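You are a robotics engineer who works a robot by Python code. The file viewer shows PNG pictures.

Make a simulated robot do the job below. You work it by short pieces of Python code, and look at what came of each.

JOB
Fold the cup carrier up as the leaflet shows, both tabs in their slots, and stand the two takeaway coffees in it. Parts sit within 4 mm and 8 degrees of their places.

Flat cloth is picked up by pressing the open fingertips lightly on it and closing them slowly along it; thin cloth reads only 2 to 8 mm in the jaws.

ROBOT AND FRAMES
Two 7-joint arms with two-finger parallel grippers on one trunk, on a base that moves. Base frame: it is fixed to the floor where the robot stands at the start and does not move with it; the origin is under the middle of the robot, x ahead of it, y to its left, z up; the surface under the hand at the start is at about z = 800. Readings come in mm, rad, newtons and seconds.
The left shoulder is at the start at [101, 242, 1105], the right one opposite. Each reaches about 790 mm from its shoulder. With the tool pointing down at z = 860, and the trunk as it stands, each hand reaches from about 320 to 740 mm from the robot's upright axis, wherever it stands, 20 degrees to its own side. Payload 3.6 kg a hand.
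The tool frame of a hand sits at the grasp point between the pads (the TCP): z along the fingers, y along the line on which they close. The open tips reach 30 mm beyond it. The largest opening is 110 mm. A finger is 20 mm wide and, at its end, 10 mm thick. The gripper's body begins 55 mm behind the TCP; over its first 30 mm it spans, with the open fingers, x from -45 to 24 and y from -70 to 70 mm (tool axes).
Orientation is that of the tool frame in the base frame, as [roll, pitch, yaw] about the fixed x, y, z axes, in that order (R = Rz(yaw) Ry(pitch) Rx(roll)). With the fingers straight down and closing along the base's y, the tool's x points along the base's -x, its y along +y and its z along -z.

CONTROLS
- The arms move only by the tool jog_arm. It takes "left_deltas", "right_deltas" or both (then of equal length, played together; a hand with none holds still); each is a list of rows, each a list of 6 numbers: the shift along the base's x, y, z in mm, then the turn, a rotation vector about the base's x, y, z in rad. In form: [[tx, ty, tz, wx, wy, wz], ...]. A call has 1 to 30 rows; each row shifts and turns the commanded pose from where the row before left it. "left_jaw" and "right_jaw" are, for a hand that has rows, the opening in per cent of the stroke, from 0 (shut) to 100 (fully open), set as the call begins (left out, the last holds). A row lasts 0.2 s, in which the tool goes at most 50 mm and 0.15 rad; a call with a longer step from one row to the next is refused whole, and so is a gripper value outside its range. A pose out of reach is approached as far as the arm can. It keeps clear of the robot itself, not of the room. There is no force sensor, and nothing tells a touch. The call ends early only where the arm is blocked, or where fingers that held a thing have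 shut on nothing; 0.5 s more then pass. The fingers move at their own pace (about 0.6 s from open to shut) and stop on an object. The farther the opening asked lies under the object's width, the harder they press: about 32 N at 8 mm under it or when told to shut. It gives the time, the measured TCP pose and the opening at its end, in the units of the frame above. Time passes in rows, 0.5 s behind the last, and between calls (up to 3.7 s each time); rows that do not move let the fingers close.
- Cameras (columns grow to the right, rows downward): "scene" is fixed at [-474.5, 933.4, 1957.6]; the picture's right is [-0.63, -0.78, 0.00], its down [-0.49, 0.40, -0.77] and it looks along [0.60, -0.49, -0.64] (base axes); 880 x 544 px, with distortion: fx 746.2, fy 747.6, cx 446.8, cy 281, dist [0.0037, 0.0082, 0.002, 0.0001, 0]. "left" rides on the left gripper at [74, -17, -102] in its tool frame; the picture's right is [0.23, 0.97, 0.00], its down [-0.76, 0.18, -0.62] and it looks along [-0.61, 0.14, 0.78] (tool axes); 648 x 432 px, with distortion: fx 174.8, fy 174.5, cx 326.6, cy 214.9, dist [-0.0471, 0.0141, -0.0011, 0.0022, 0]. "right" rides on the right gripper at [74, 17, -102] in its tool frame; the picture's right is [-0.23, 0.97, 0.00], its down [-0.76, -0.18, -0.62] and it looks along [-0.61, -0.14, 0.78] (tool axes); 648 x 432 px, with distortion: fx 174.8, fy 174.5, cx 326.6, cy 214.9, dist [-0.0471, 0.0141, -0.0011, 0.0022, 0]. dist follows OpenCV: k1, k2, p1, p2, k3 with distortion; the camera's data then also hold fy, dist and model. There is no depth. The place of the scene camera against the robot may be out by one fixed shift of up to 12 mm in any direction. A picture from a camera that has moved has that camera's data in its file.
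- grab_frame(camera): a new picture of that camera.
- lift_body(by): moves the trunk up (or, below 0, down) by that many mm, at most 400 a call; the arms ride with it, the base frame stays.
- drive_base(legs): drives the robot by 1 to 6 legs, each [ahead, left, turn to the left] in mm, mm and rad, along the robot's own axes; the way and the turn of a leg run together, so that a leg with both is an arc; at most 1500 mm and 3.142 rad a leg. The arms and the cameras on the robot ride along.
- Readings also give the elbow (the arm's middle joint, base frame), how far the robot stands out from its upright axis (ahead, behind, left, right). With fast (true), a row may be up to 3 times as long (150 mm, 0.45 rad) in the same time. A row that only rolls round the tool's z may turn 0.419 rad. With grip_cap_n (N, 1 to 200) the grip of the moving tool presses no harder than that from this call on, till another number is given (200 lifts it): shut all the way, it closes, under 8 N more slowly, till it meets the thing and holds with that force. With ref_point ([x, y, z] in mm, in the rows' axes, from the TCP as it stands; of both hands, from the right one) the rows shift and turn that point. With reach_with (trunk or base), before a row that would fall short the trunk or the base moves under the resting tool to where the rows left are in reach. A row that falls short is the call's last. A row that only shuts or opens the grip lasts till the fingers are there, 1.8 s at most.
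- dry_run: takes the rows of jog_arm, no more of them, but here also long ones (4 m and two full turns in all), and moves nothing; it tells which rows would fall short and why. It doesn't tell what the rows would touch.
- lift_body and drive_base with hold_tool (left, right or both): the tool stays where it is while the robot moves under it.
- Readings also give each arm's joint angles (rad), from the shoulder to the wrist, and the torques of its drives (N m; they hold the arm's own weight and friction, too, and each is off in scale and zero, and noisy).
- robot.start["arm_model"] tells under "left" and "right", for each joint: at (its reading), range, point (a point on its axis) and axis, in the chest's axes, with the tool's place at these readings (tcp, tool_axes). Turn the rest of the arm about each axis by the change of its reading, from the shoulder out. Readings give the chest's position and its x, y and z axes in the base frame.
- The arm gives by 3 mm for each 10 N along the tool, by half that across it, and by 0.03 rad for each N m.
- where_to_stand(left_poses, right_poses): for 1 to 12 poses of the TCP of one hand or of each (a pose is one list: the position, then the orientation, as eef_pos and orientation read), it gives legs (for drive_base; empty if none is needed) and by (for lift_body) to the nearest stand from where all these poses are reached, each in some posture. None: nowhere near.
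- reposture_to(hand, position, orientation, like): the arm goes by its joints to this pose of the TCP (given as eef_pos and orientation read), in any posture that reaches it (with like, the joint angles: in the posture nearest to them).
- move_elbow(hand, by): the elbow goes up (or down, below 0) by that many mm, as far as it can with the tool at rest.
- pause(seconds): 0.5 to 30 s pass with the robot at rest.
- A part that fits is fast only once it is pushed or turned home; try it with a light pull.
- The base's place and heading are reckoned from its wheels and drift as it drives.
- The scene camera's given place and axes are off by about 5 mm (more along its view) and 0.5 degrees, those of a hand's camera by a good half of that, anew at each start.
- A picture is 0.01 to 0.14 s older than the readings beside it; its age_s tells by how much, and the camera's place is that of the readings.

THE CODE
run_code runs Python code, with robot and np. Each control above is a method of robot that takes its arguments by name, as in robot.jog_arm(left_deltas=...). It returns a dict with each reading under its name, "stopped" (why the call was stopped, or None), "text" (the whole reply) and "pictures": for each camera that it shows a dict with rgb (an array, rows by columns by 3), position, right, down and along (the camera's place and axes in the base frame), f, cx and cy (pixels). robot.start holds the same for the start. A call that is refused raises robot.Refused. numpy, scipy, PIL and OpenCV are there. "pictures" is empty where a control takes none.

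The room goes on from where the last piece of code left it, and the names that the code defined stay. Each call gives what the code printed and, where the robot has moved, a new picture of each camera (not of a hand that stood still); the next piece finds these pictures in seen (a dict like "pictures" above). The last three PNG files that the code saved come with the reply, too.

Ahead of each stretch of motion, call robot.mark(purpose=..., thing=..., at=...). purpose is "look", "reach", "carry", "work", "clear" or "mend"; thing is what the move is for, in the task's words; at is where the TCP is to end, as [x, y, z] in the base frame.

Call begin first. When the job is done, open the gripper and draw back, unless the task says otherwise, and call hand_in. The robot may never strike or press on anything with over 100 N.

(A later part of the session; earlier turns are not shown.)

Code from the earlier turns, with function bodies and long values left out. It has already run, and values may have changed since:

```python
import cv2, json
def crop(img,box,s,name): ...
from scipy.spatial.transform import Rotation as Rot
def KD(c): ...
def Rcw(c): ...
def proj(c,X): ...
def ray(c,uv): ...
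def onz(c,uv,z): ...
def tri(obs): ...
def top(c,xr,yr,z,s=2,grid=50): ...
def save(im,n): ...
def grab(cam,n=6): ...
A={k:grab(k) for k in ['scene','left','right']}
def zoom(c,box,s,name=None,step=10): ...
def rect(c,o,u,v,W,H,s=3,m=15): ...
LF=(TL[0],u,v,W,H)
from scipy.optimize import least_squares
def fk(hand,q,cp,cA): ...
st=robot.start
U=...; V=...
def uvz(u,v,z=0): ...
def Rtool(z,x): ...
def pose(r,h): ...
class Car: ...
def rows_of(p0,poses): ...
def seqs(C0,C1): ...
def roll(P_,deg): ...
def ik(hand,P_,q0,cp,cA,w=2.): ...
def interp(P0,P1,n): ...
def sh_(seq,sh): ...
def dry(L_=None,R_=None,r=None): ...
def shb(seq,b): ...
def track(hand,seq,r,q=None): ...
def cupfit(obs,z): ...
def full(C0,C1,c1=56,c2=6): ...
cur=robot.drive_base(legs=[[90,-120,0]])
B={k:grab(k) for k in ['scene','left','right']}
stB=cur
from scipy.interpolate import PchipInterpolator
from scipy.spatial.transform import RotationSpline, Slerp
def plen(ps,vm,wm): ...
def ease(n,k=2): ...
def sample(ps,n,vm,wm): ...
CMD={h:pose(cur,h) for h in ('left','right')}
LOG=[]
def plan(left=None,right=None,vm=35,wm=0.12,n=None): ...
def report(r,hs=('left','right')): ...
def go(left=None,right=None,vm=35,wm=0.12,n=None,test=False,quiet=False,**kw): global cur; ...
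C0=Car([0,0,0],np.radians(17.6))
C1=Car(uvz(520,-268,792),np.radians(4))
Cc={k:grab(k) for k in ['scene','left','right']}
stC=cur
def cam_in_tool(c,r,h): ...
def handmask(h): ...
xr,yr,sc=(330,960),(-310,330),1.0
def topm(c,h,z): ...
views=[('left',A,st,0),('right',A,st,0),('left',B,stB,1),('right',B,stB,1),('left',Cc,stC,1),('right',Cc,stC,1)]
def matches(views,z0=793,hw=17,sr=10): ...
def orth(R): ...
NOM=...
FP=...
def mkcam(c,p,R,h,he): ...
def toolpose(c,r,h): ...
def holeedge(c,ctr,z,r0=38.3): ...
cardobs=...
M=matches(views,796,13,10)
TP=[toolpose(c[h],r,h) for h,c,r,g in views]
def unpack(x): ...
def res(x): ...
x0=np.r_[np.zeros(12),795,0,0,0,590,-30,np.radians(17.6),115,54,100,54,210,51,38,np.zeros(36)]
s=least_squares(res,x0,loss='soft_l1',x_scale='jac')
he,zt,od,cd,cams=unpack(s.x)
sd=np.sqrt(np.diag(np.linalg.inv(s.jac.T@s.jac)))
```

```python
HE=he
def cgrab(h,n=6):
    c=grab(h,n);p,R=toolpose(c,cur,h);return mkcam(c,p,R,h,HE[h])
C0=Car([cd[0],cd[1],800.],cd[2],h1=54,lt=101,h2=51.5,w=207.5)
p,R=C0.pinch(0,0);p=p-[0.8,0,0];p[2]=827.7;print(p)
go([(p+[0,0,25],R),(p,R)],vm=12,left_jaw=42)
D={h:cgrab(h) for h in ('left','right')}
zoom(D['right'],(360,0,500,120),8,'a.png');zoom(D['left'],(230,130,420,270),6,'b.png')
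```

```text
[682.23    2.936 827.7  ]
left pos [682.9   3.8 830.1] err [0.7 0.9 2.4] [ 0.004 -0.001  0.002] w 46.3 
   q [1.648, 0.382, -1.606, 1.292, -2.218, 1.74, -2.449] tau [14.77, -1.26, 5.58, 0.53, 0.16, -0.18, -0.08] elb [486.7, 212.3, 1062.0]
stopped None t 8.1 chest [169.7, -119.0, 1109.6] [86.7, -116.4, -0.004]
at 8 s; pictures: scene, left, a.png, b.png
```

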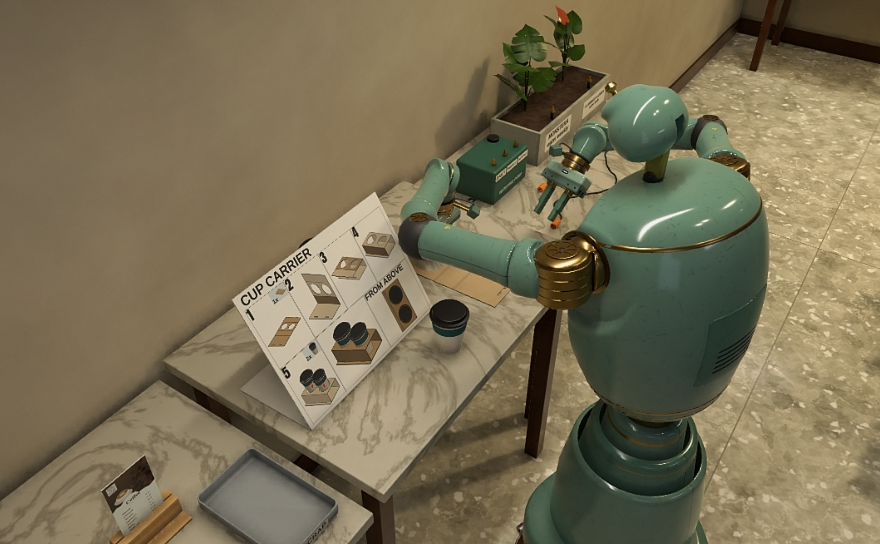

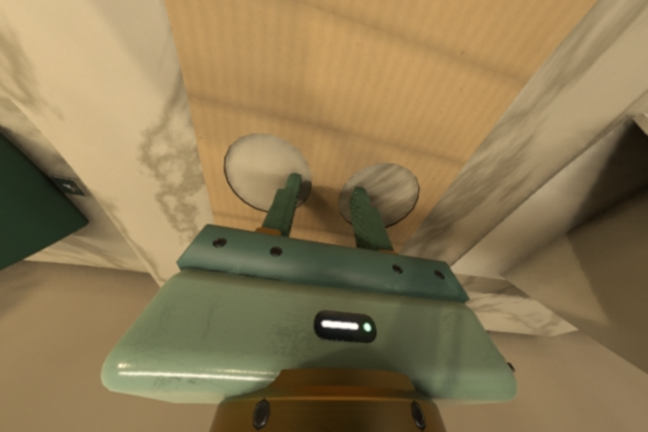

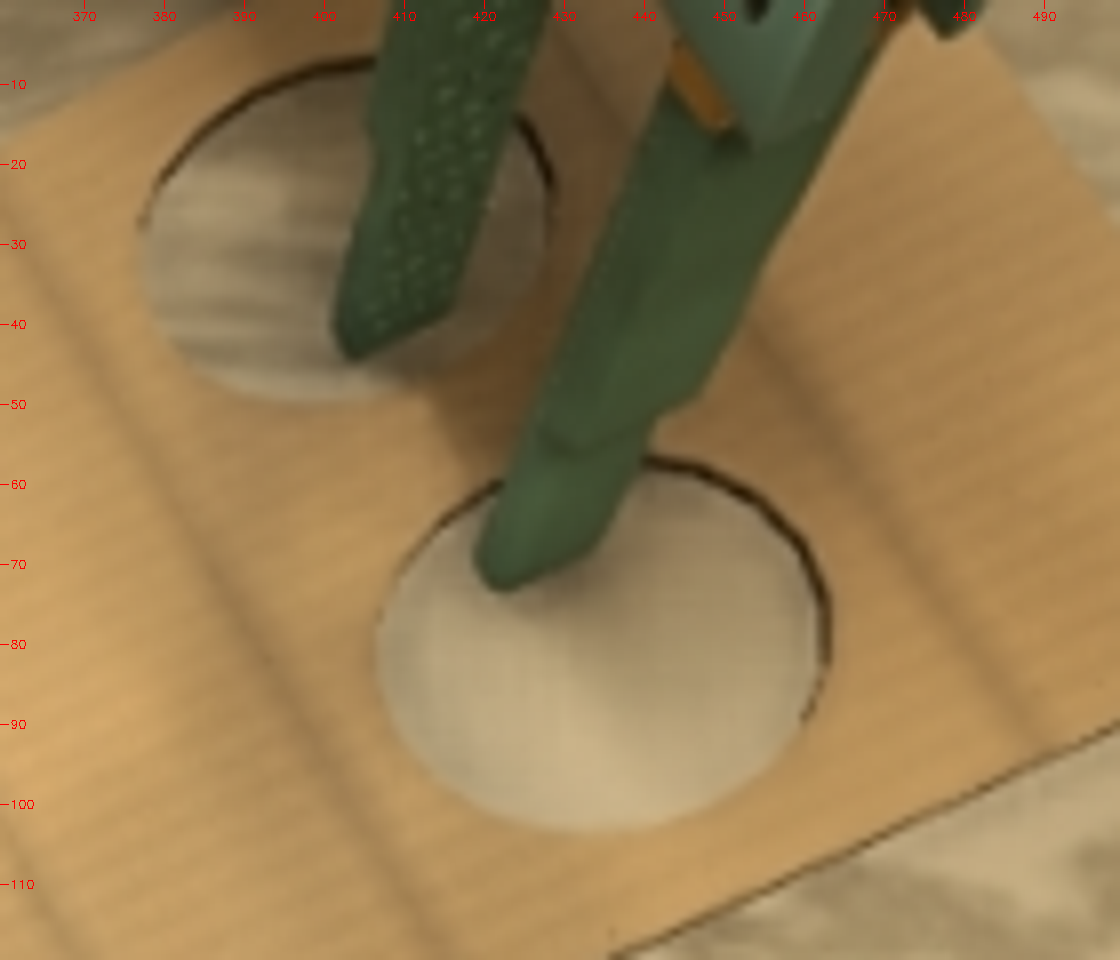

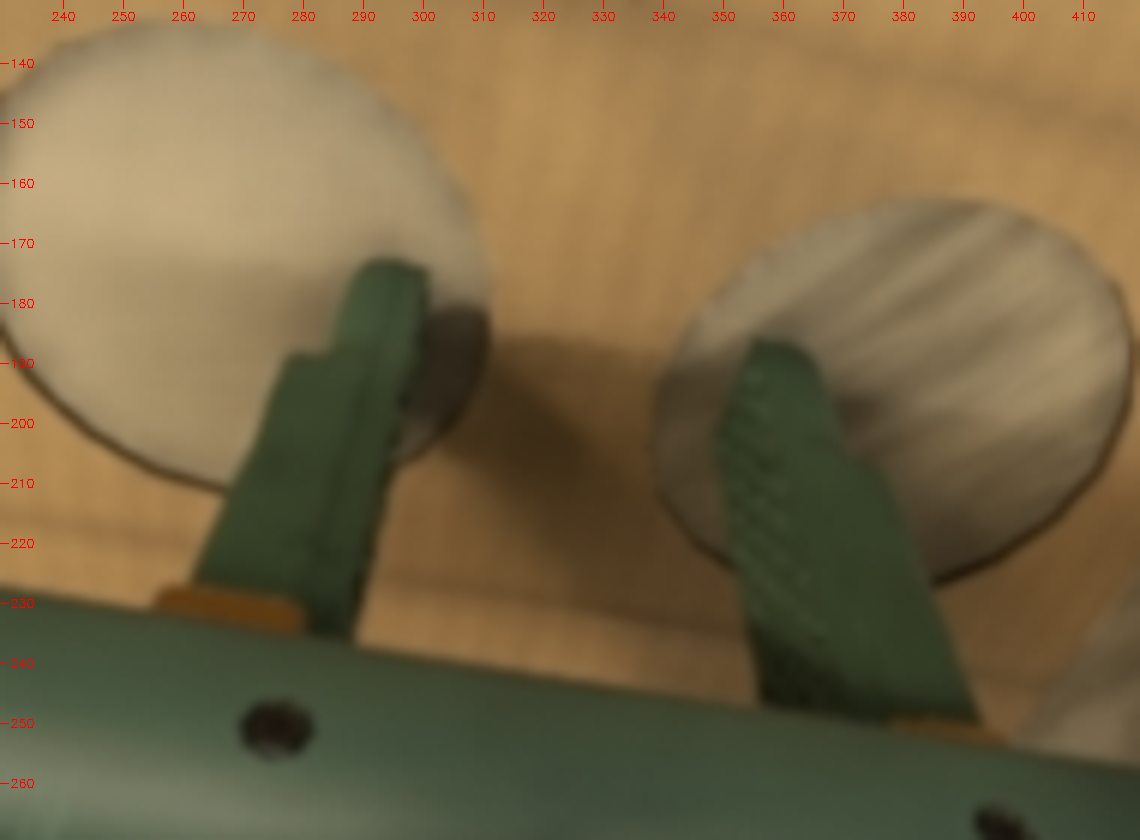

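```python
print(D['left']['tool'][0])
cur=robot.jog_arm(left_deltas=[[0,0,0,0,0,0]],left_jaw=0,grip_cap_n=15);report(cur,['left'])
E={h:cgrab(h) for h in ('left','right')};print(E['left']['tool'][0])
zoom(E['right'],(360,0,500,120),8,'a.png');zoom(E['left'],(230,130,420,270),6,'b.png')
```

```text
[682.677   3.856 830.131]
left pos [683.4   3.3 830.1] err [1.2 0.4 2.4] [0.002 0.    0.002] w 27.3 
   q [1.648, 0.38, -1.606, 1.29, -2.215, 1.738, -2.45] tau [14.05, 0.38, 5.11, 0.56, 0.07, 0.06, -0.09] elb [486.8, 213.0, 1054.0]
stopped None t 9.8 chest [169.8, -119.4, 1109.5] [86.8, -116.4, -0.004]
[683.662   3.691 830.415]
at 10 s; pictures: scene, left, a.png, b.png
```

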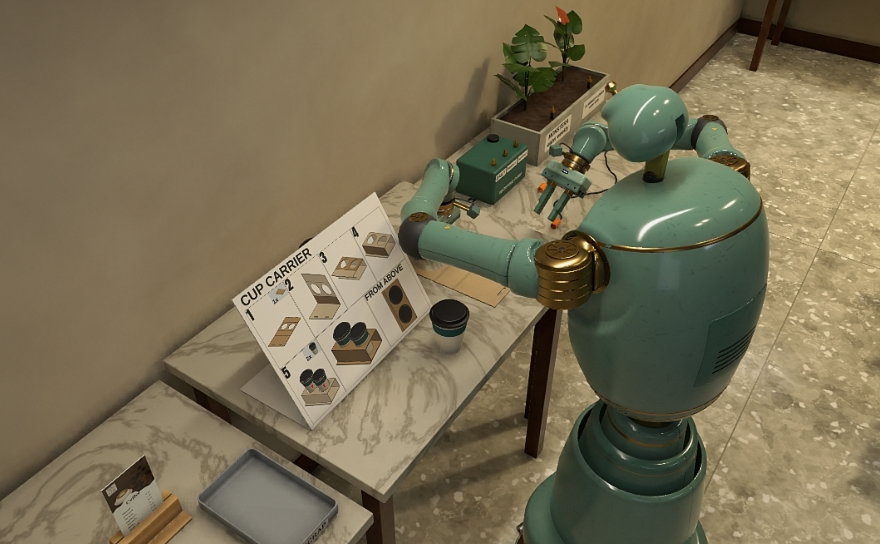

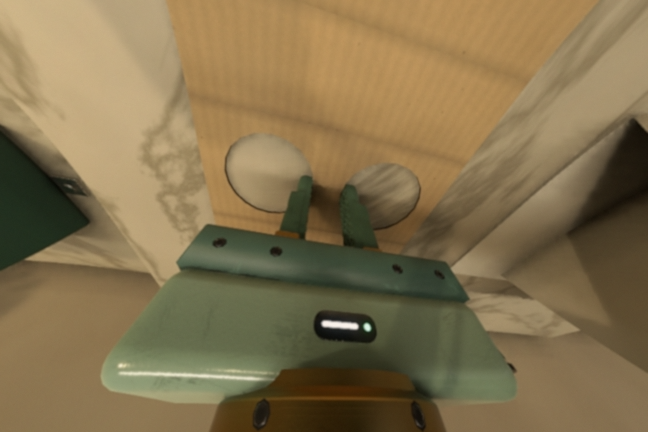

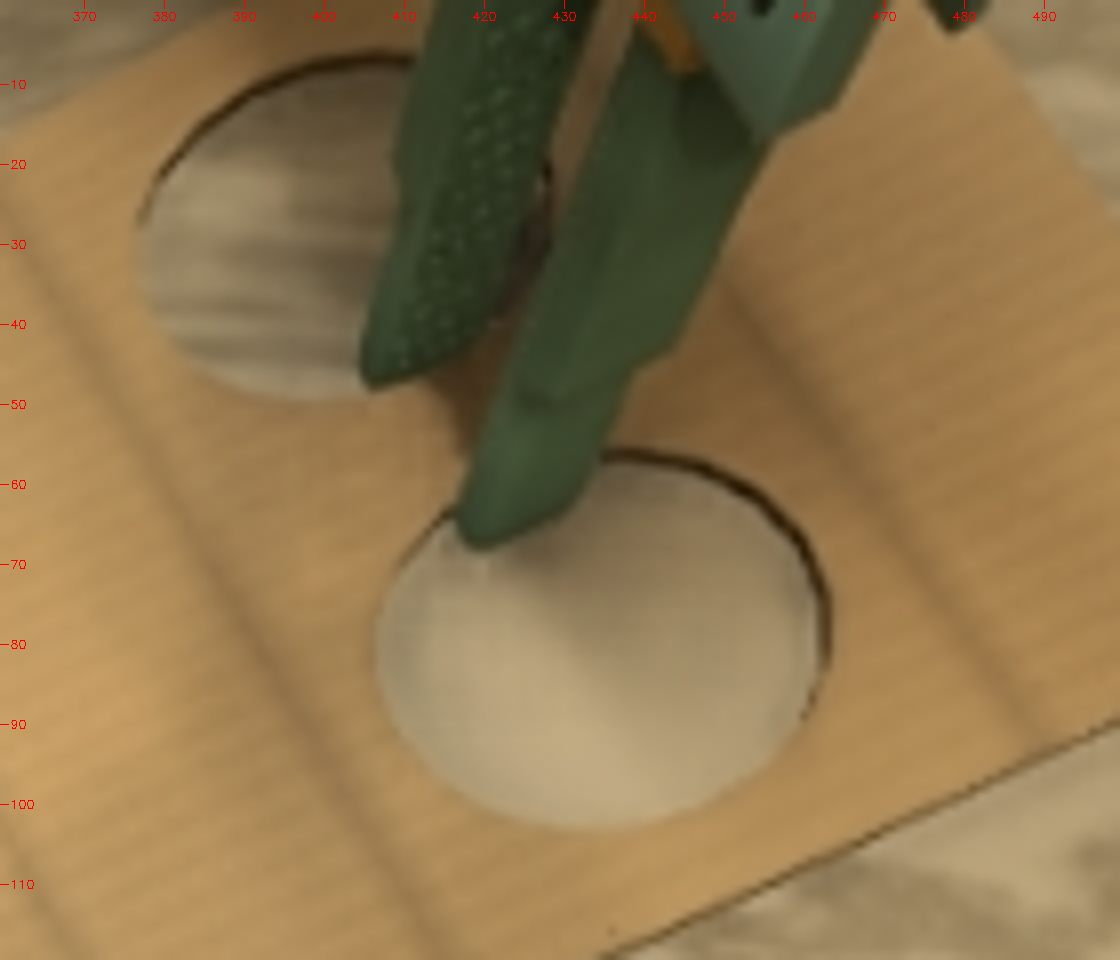

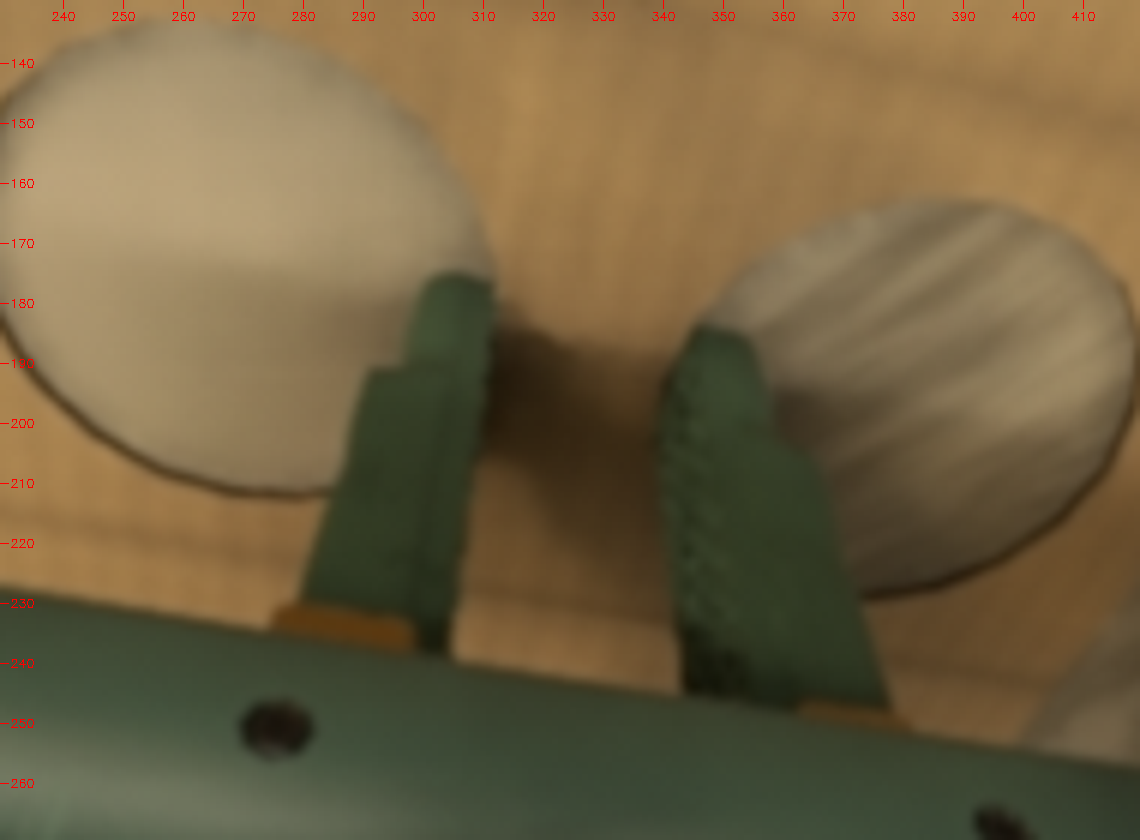

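```python
CMD['left']=(CMD['left'][0]+[1.1,0.4,0],CMD['left'][1])
dims=dict(h1=54,lt=101,h2=51.5,w=207)
C1=Car(uvz(520,-268,801.5),np.radians(4),**dims)
pl=C1.pinch(0,0,1.8);print(pl[0],C1.O)
robot.mark(purpose="carry",thing="cup carrier",at=list(pl[0]))
go([(CMD['left'][0]+[0,0,4.2],CMD['left'][1]),pl],[roll(C1.hold(-1,up=22,e=45),180)],vm=12,wm=0.05)
F={h:cgrab(h) for h in ('left','right')}
def ctop(c,C,z,ar=(-140,230),br=(-130,130),s=4,grid=20):
    aa=np.arange(ar[1],ar[0],-1/s);bb=np.arange(br[1],br[0],-1/s);Aa,Bb=np.meshgrid(aa,bb,indexing='ij')
    X=C.O+Aa.ravel()[:,None]*C.a+Bb.ravel()[:,None]*C.b;X[:,2]=z
    uv=proj(c,X).astype(np.float32);im=cv2.remap(c['rgb'],uv[:,0].reshape(Aa.shape),uv[:,1].reshape(Aa.shape),cv2.INTER_CUBIC);ov=im.copy()
    for x in range(int(np.ceil(ar[0]/grid))*grid,ar[1],grid):
        r=int((ar[1]-x)*s);cv2.line(ov,(0,r),(im.shape[1],r),(0,0,255),1)
        for q in (im,ov): cv2.putText(q,str(x),(2,r-2),0,0.45,(255,0,0),1)
    for y in range(int(np.ceil(br[0]/grid))*grid,br[1],grid):
        r=int((br[1]-y)*s);cv2.line(ov,(r,0),(r,im.shape[0]),(0,0,255),1)
        for q in (im,ov): cv2.putText(q,str(y),(r+2,12),0,0.45,(255,0,0),1)
    return cv2.addWeighted(im,0.8,ov,0.2,0)
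save(ctop(F['right'],C1,803,s=3),'a.png')
```

```text
[680.593 -92.946 831.8  ] [ 576.348 -100.235  801.5  ]
left pos [680.8 -91.4 832.8] err [0.2 1.5 1. ] [-0.001 -0.003 -0.   ] w 27.2 
   q [1.66, 0.122, -1.618, 1.114, -2.206, 1.742, -2.606] tau [16.7, -0.11, 6.37, 0.74, 0.09, -0.06, -0.05] elb [499.6, 134.2, 1059.6]
right pos [ 541.6 -211.   853. ] err [-0.4 -0.5 -0.3] [0.002 0.001 0.005] w 33.3 
   q [1.426, 0.894, -1.497, 1.967, -1.593, 0.974, -1.059] tau [11.16, 1.77, 6.85, 2.17, 0.5, -0.28, -0.2] elb [391.8, -583.2, 1028.4]
stopped None t 12.5 chest [170.4, -117.2, 1108.5] [86.7, -116.4, -0.004]
at 12 s; pictures: scene, right, left, a.png
```

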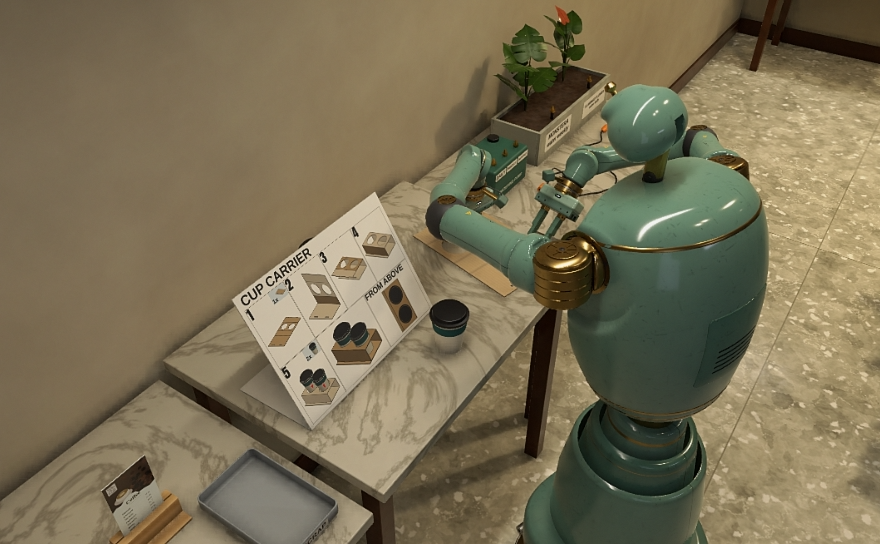

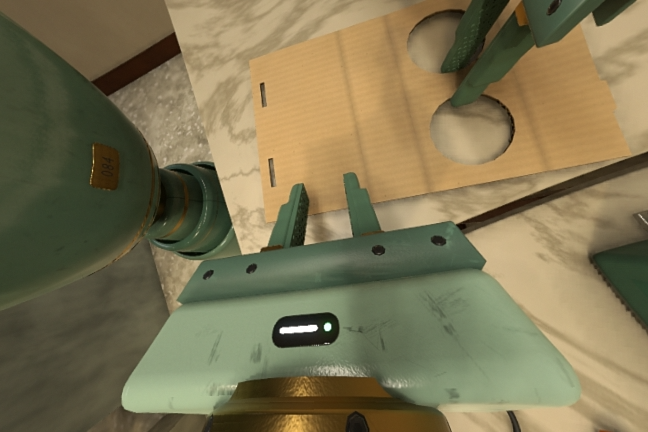

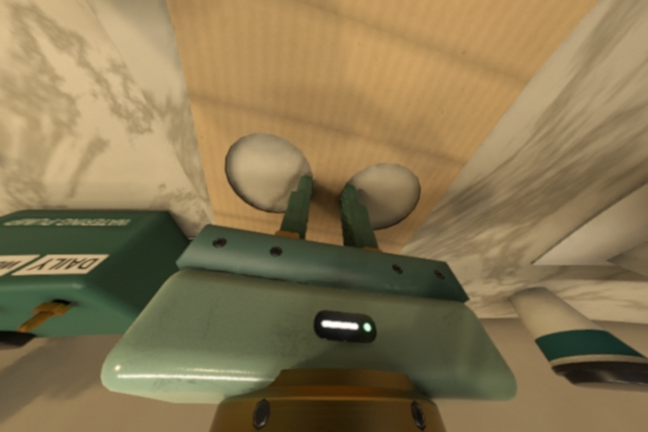

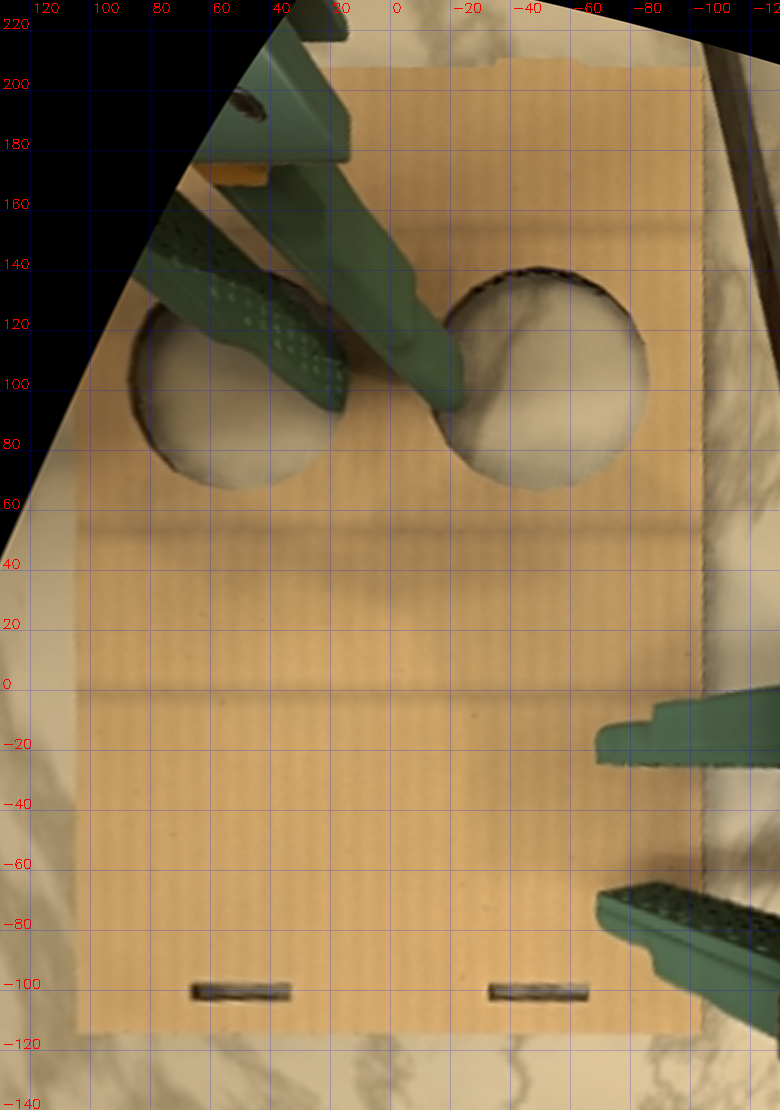

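```python
pr=roll(C1.hold(-1,up=-3.5,e=45),180)
robot.mark(purpose="work",thing="cup carrier",at=list(pr[0]))
go(None,[pr],vm=8)
G={h:cgrab(h) for h in ('left','right')}
print(G['right']['tool'][0],G['left']['tool'][0])
save(ctop(G['right'],C1,803,s=3),'a.png');save(ctop(G['left'],C1,804.5,s=3),'b.png')
```

```text
right pos [ 542.3 -212.1  830.4] err [ 0.3 -1.6  2.6] [ 0.007 -0.001 -0.001] w 33.3 
   q [1.379, 0.885, -1.506, 1.937, -1.6, 0.934, -1.086] tau [8.34, 2.52, 4.1, 0.91, -0.02, 0.08, -0.19] elb [391.1, -585.0, 1017.7]
stopped None t 13.8 chest [169.8, -117.9, 1109.7] [86.8, -116.5, -0.004]
[ 542.817 -212.362  831.033] [680.474 -92.306 832.356]
at 14 s; pictures: scene, right, a.png, b.png
```

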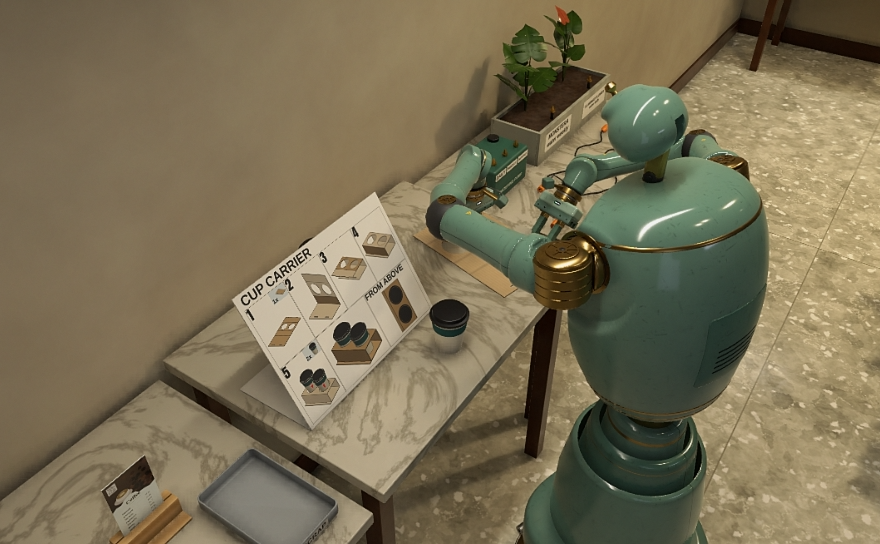

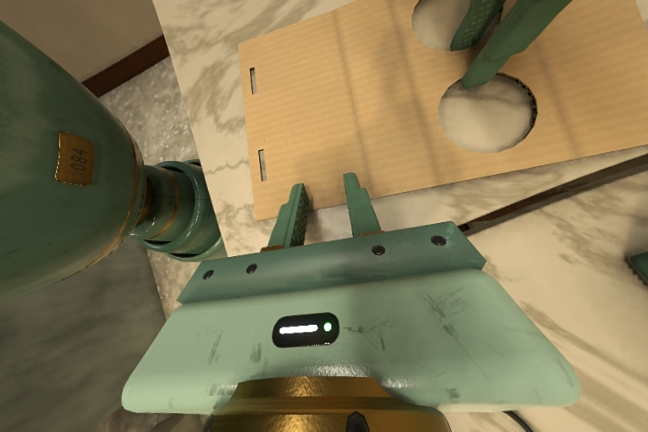

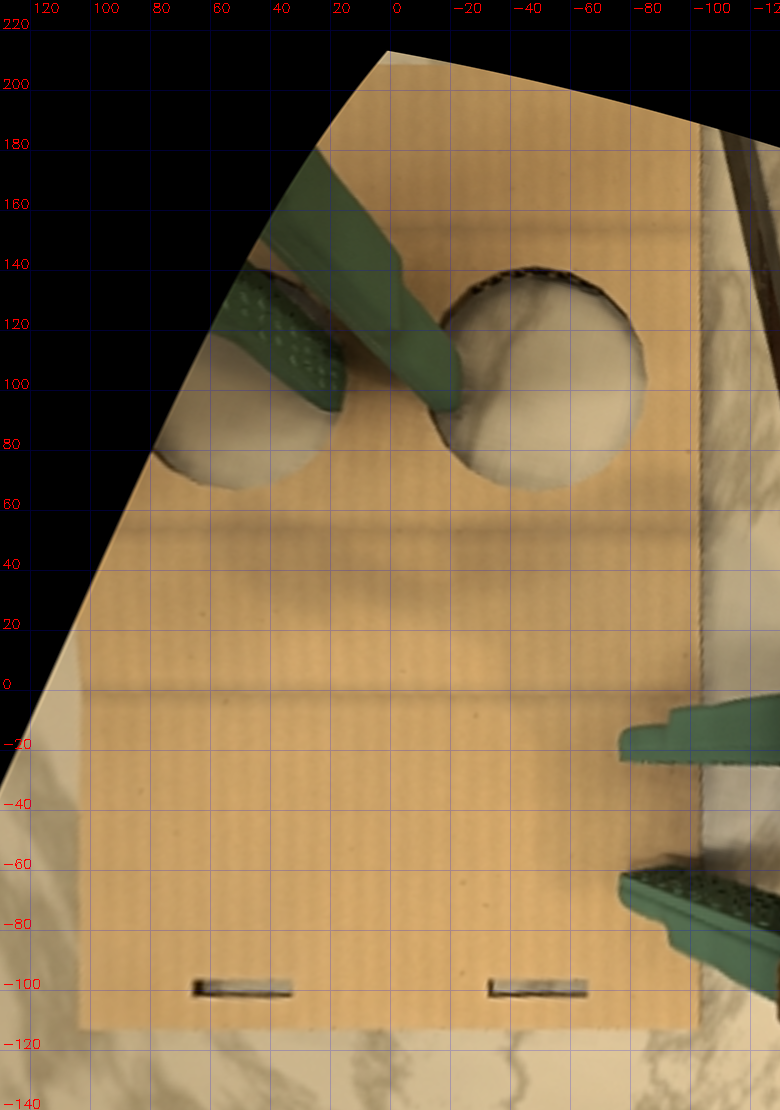

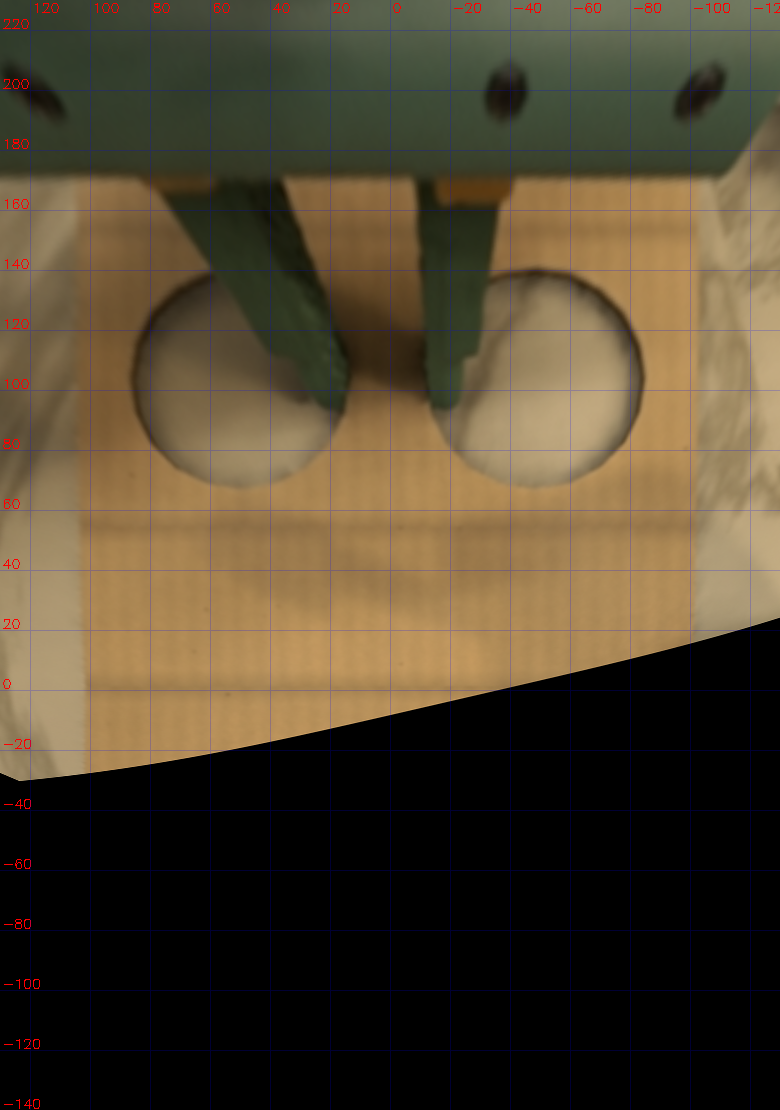

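```python
dims=dict(h1=54,lt=99.6,h2=52.5,w=205.5)
C1=Car(C1.O+0.3*C1.b,C1.yaw,**dims);CL=Car(C1.O+0.7*C1.a-0.3*C1.b,C1.yaw,**dims)
def run(left=None,right=None,**kw):
    global cur
    S_={h:s for h,s in (('left',left),('right',right)) if s};args={h+'_deltas':rows_of(CMD[h],s) for h,s in S_.items()}
    t=robot.dry_run(**args)['text']
    if 'every row' not in t: print('DRY',t);return
    cur=robot.jog_arm(**args,**kw)
    for h,s in S_.items(): CMD[h]=s[-1]
    LOG.append((dict(CMD),{k:v for k,v in cur.items() if k!='pictures'}))
    report(cur,list(S_))
    if cur['stopped']: print(cur['text'])
    return cur
path=[CL.pinch(1.9+(58-1.9)*t,-1.9+8.9*t**0.6) for t in ease(20,3)]
robot.mark(purpose="work",thing="cup carrier",at=list(path[-1][0]))
run(left=path)
def wire(C,c1,c2,c3):
    P0=C.p(-113,0);P1=C.O;P2=P1+C.h1*C.d(c1);P3=P2+C.lt*C.d(c1+c2);P4=P3+C.h2*C.d(c1+c2+c3);w=C.w/2*C.b;L_=[]
    for s_ in (1,-1):
        L_.append([P+s_*w for P in (P0,P1,P2,P3,P4)])
        L_.append([(P2+P3)/2+s_*49.3*C.b+36.8*(np.cos(t)*C.b+np.sin(t)*C.d(c1+c2)) for t in np.linspace(0,2*np.pi,25)])
        L_.append([C.p(-C.lt+da,s_*49.3+db,1.5) for da,db in ((3,16.5),(3,-16.5),(-3,-16.5),(-3,16.5),(3,16.5))])
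    for P in (P0,P1,P2,P3,P4): L_.append([P-w,P+w])
    return L_
def over(c,L_,box=None,s=2,name=None,col=(0,255,255)):
    box=box or (0,0,c['rgb'].shape[1],c['rgb'].shape[0]);im=zoom(c,box,s,step=20 if s<5 else 10)
    for l in L_:
        l=np.array(l);X=np.concatenate([np.linspace(a,b,max(2,int(np.linalg.norm(b-a)/4))) for a,b in zip(l[:-1],l[1:])])
        for u_ in (proj(c,X)-box[:2]+.5)*s: 
            if abs(u_).max()<5000: cv2.circle(im,(int(u_[0]),int(u_[1])),1,col,-1)
    if name: save(im,name)
    return im
H_={h:cgrab(h) for h in ('left','right')}
over(H_['right'],wire(C1,58,7,0),name='a.png');over(H_['left'],wire(C1,58,7,0),name='b.png')
```

```text
left pos [601.6 -97.6 905.5] err [0.8 0.9 1. ] [-0.002  0.     0.001] w 27.2 
   q [2.346, -0.258, -2.443, 2.077, -2.857, 1.651, -0.922] tau [11.0, 3.26, 2.4, -1.47, -0.19, 0.21, -0.19] elb [456.5, 27.9, 1239.2]
stopped None t 18.2 chest [169.9, -118.0, 1109.2] [86.8, -116.5, -0.004]
at 18 s; pictures: scene, left, a.png, b.png
```

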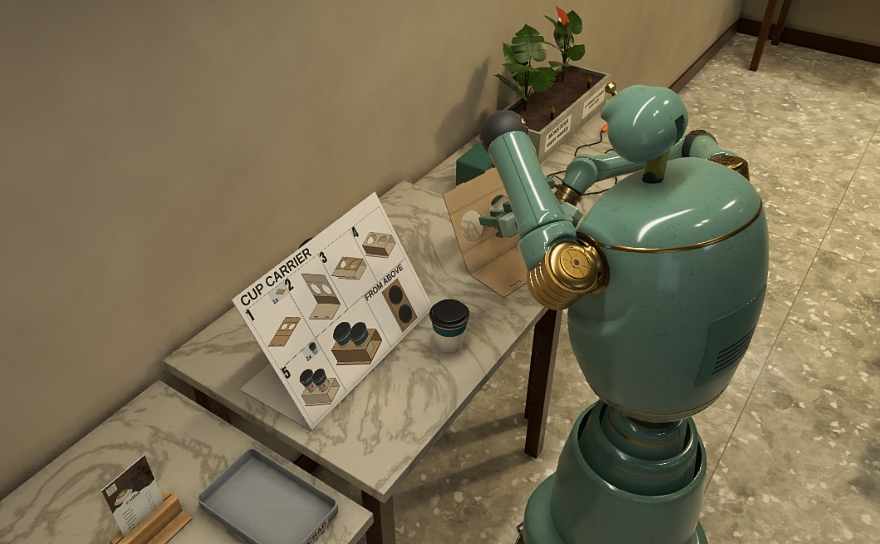

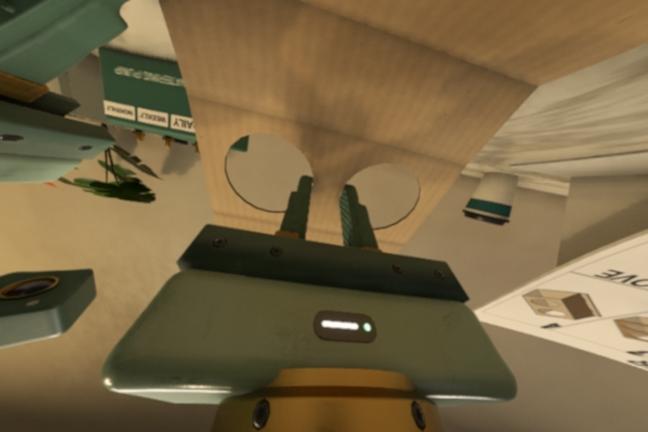

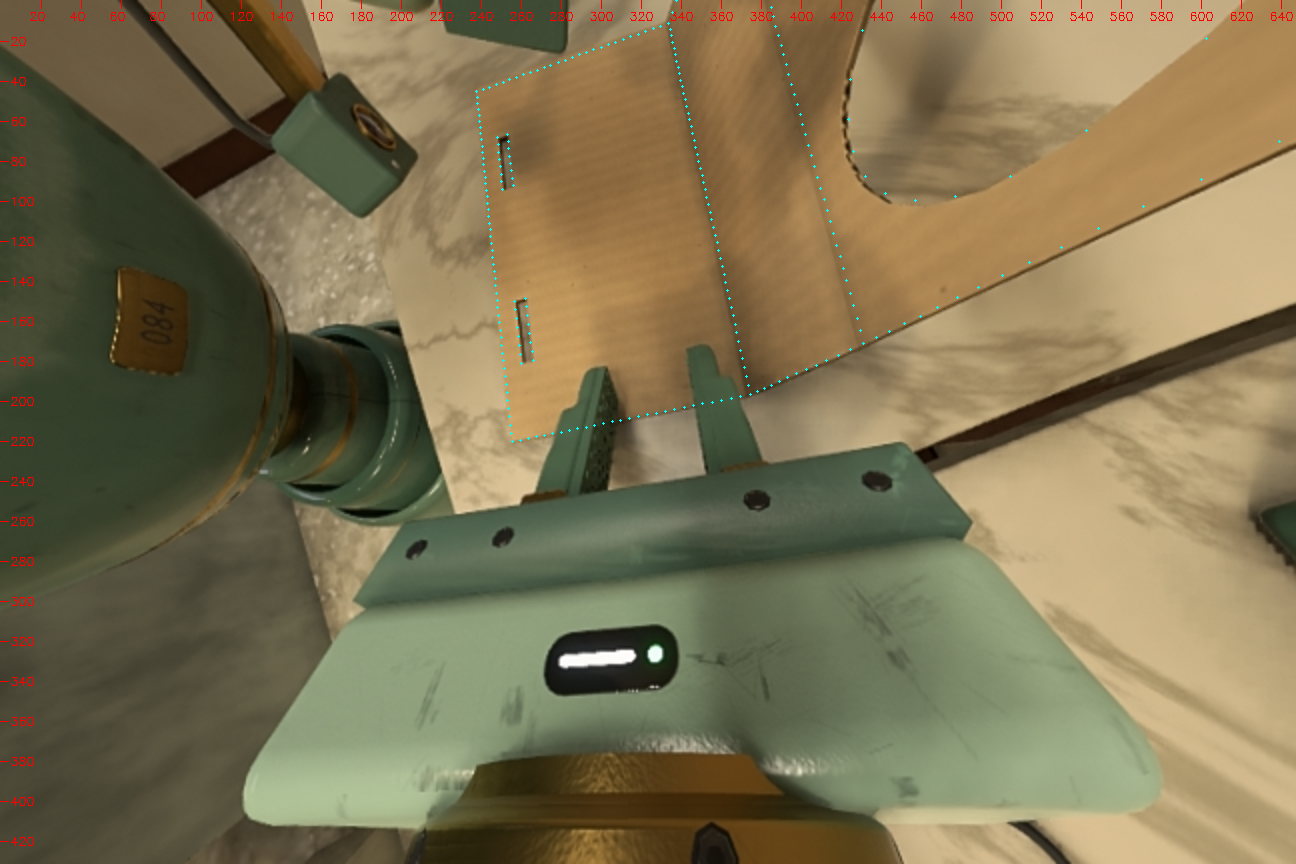

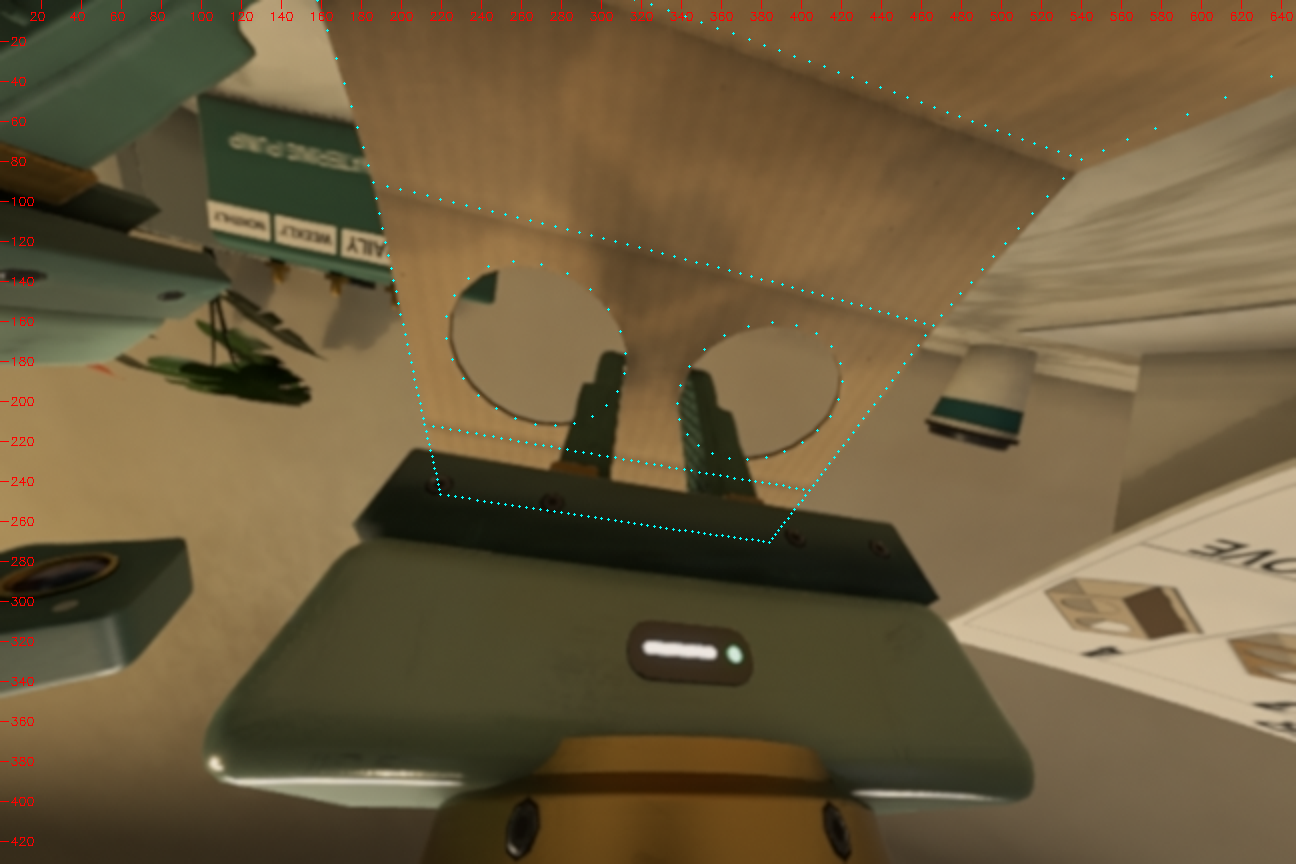

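```python
gk=dict(al=23,sd=21,ins=6)
HP={'tipA':(10,0,30),'tipB':(-10,0,30),'cam':(80,0,-110),'motor':(-45,0,-55),'motor2':(-45,0,-100),'wrist':(0,0,-190)}
for sx in (-24,24):
    for sy in (-62,62): HP['b%d%d'%(sx,sy)]=(sx,sy,-55)
def clr(S_,C):
    for k,v in HP.items():
        X=C.loc([p+R@np.array(v) for p,R in S_]);print(k,'min',X.min(0).round(),'max',X.max(0).round())
wp=[roll(C1.hold(-1,up=14,back=22,e=43),-175),roll(C1.hold(-1,a=10,up=85,back=60,e=15),-85),C1.w2(58,7,0,back=55,**gk)]
S_=go(None,wp,wm=0.14,test=True);clr(S_['right'],C1)
robot.mark(purpose="reach",thing="cup carrier's front wall with the tabs",at=list(C1.w2(58,7,0,**gk)[0]))
go(None,wp,wm=0.14,right_jaw=30)
I_={h:cgrab(h) for h in ('left','right')}
over(I_['right'],wire(C1,58,7,0),(200,60,460,280),5,name='a.png');over(I_['left'],wire(C1,58,7,0),name='b.png')
```

```text
DRY 30 every row is in reach
tipA min [ -42. -148.   24.] max [ 81. -85. 157.]
tipB min [ -44. -148.   10.] max [ 88. -99. 174.]
cam min [ -40. -286.   43.] max [ 104. -136.  205.]
motor min [ -52. -235.   44.] max [  88. -184.  179.]
motor2 min [ -48. -279.   76.] max [  81. -217.  171.]
wrist min [ -42. -366.   88.] max [  61. -249.  197.]
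b-24-62 min [-106. -231.   61.] max [ 136. -169.  202.]
b-2462 min [ -22. -249.   58.] max [  24. -171.  182.]
b24-62 min [-103. -226.   89.] max [ 124. -135.  193.]
b2462 min [   0. -247.   70.] max [  42. -137.  142.]
right pos [ 665.2 -247.5  957.3] err [-1.1 -1.7  0.7] [0.003 0.    0.006] w 33.3 
   q [1.306, 0.757, -1.477, 1.323, -0.019, 1.293, 1.059] tau [15.01, 1.96, 6.78, 1.8, 0.77, 0.46, -0.1] elb [407.4, -554.5, 990.6]
stopped None t 25.2 chest [171.8, -117.2, 1108.5] [86.7, -116.4, -0.004]
at 25 s; pictures: scene, right, a.png, b.png
```

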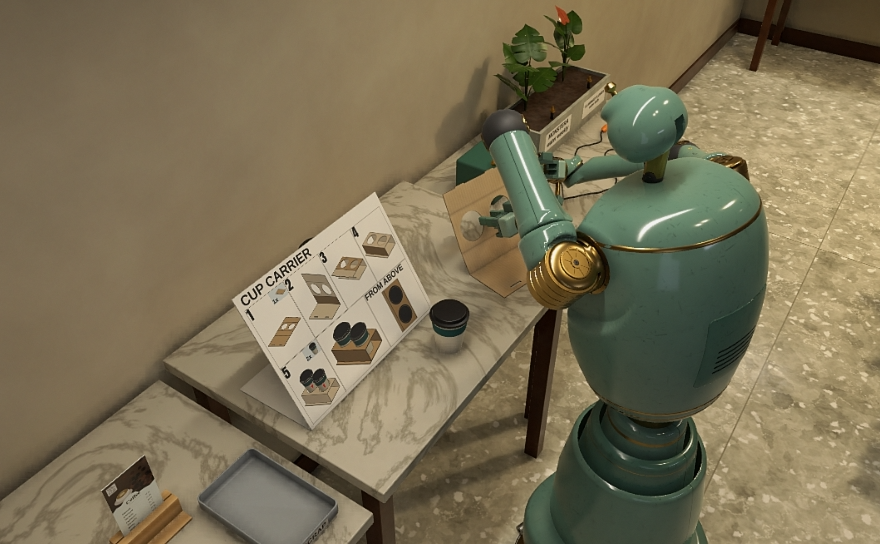

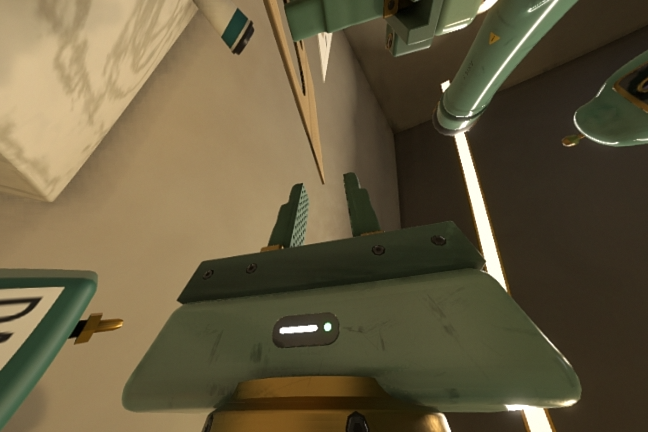

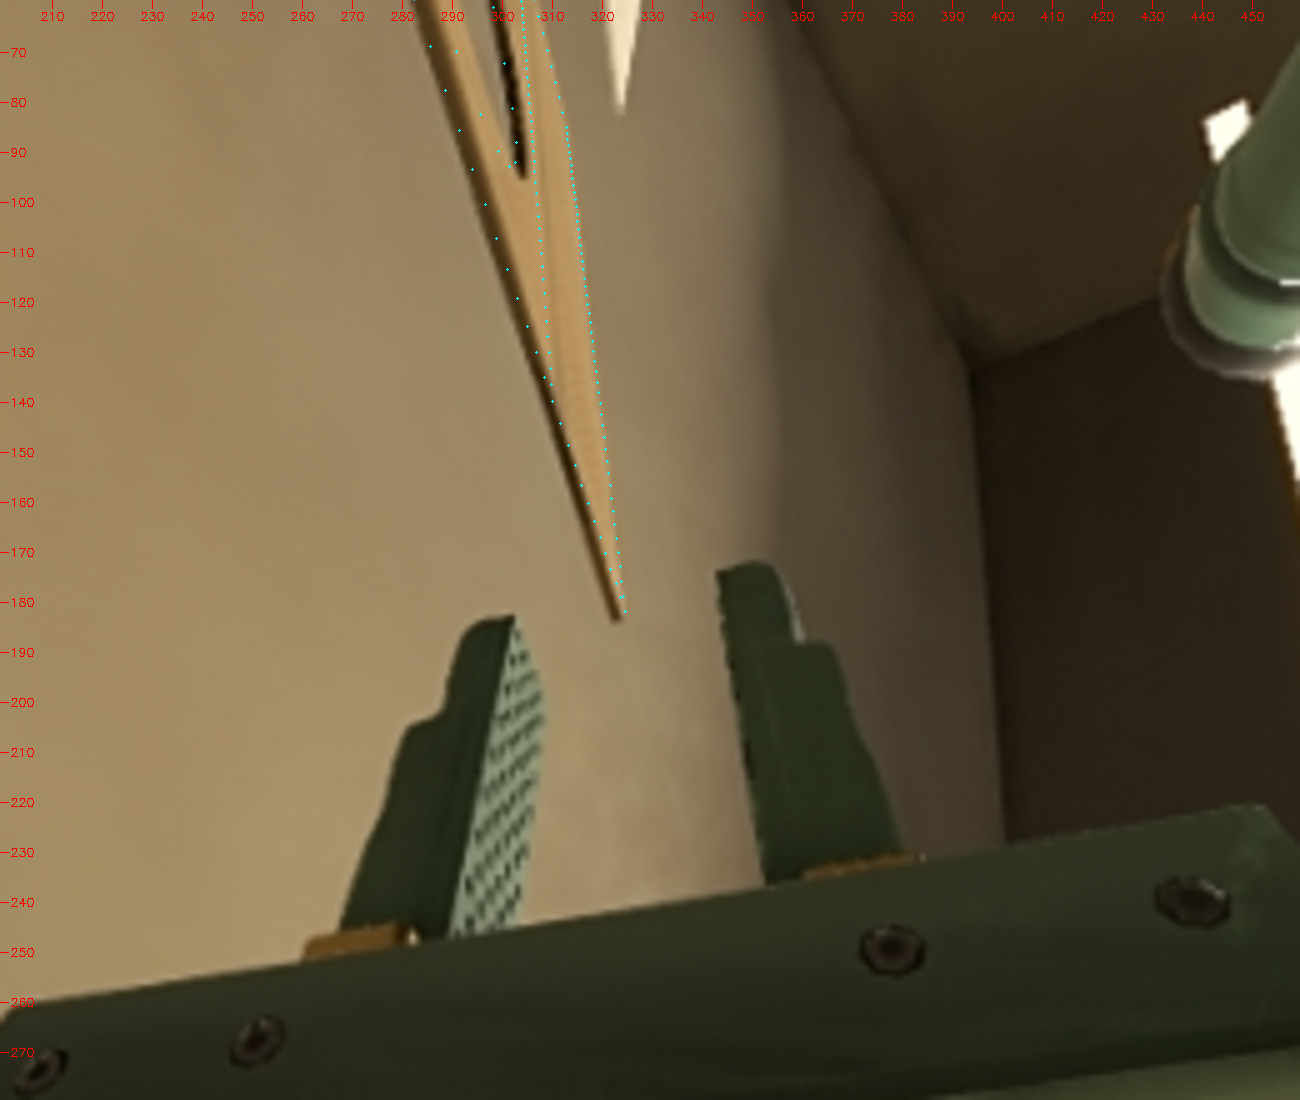

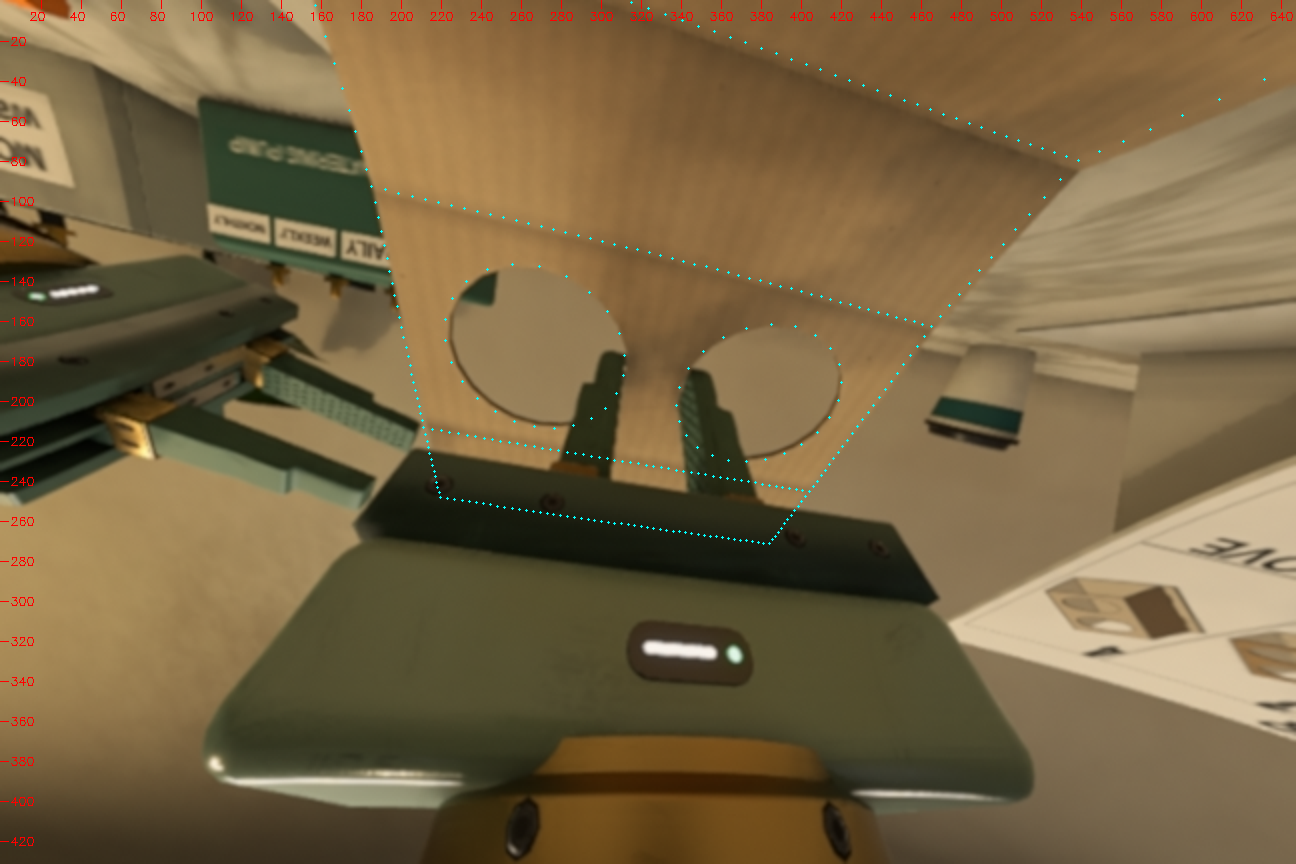

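```python
CMD['right']=(CMD['right'][0]+[-0.4,-1.1,0.1],Rot.from_rotvec([0.0025,0.0005,0.005]).as_matrix()@CMD['right'][1])
pg=C1.w2(58,7,0,**gk);pg=(pg[0]+0.8*C1.d(65)+0.5*C1.d(-25),pg[1])
go(None,[pg],vm=16,right_jaw=18)
cur=robot.jog_arm(right_deltas=[[0]*6],right_jaw=0);report(cur)
J={h:cgrab(h) for h in ('left','right')}
over(J['right'],wire(C1,58,7,0),(200,0,460,260),4,name='a.png');over(J['left'],wire(C1,58,7,0),name='b.png')
```

```text
right pos [ 663.4 -191.9  957.7] err [ 0.1 -1.1  0.6] [ 0.004  0.001 -0.002] w 20.2 
   q [1.29, 0.665, -1.456, 1.367, 0.042, 1.131, 1.063] tau [14.28, 1.97, 7.15, 2.1, 0.63, 0.45, -0.21] elb [419.8, -531.9, 978.4]
stopped None t 26.6 chest [171.8, -117.2, 1108.4] [86.7, -116.4, -0.004]
left pos [601.4 -97.3 905.3] err [0.6 1.2 0.8] [0.002 0.002 0.002] w 27.2 
   q [2.349, -0.258, -2.44, 2.08, -2.852, 1.651, -0.925] tau [11.72, 3.31, 2.12, -1.77, -0.26, 0.36, -0.08] elb [456.9, 26.2, 1240.4]
right pos [ 663.5 -191.8  957.8] err [ 0.2 -1.   0.7] [ 0.004  0.001 -0.002] w 2.2 
   q [1.29, 0.665, -1.456, 1.368, 0.044, 1.126, 1.063] tau [14.21, 1.94, 7.11, 3.8, 0.58, 0.76, -0.11] elb [423.1, -526.5, 978.3]
stopped None t 27.2 chest [171.8, -117.3, 1108.4] [86.7, -116.4, -0.004]
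at 27 s; pictures: scene, right, a.png, b.png
```

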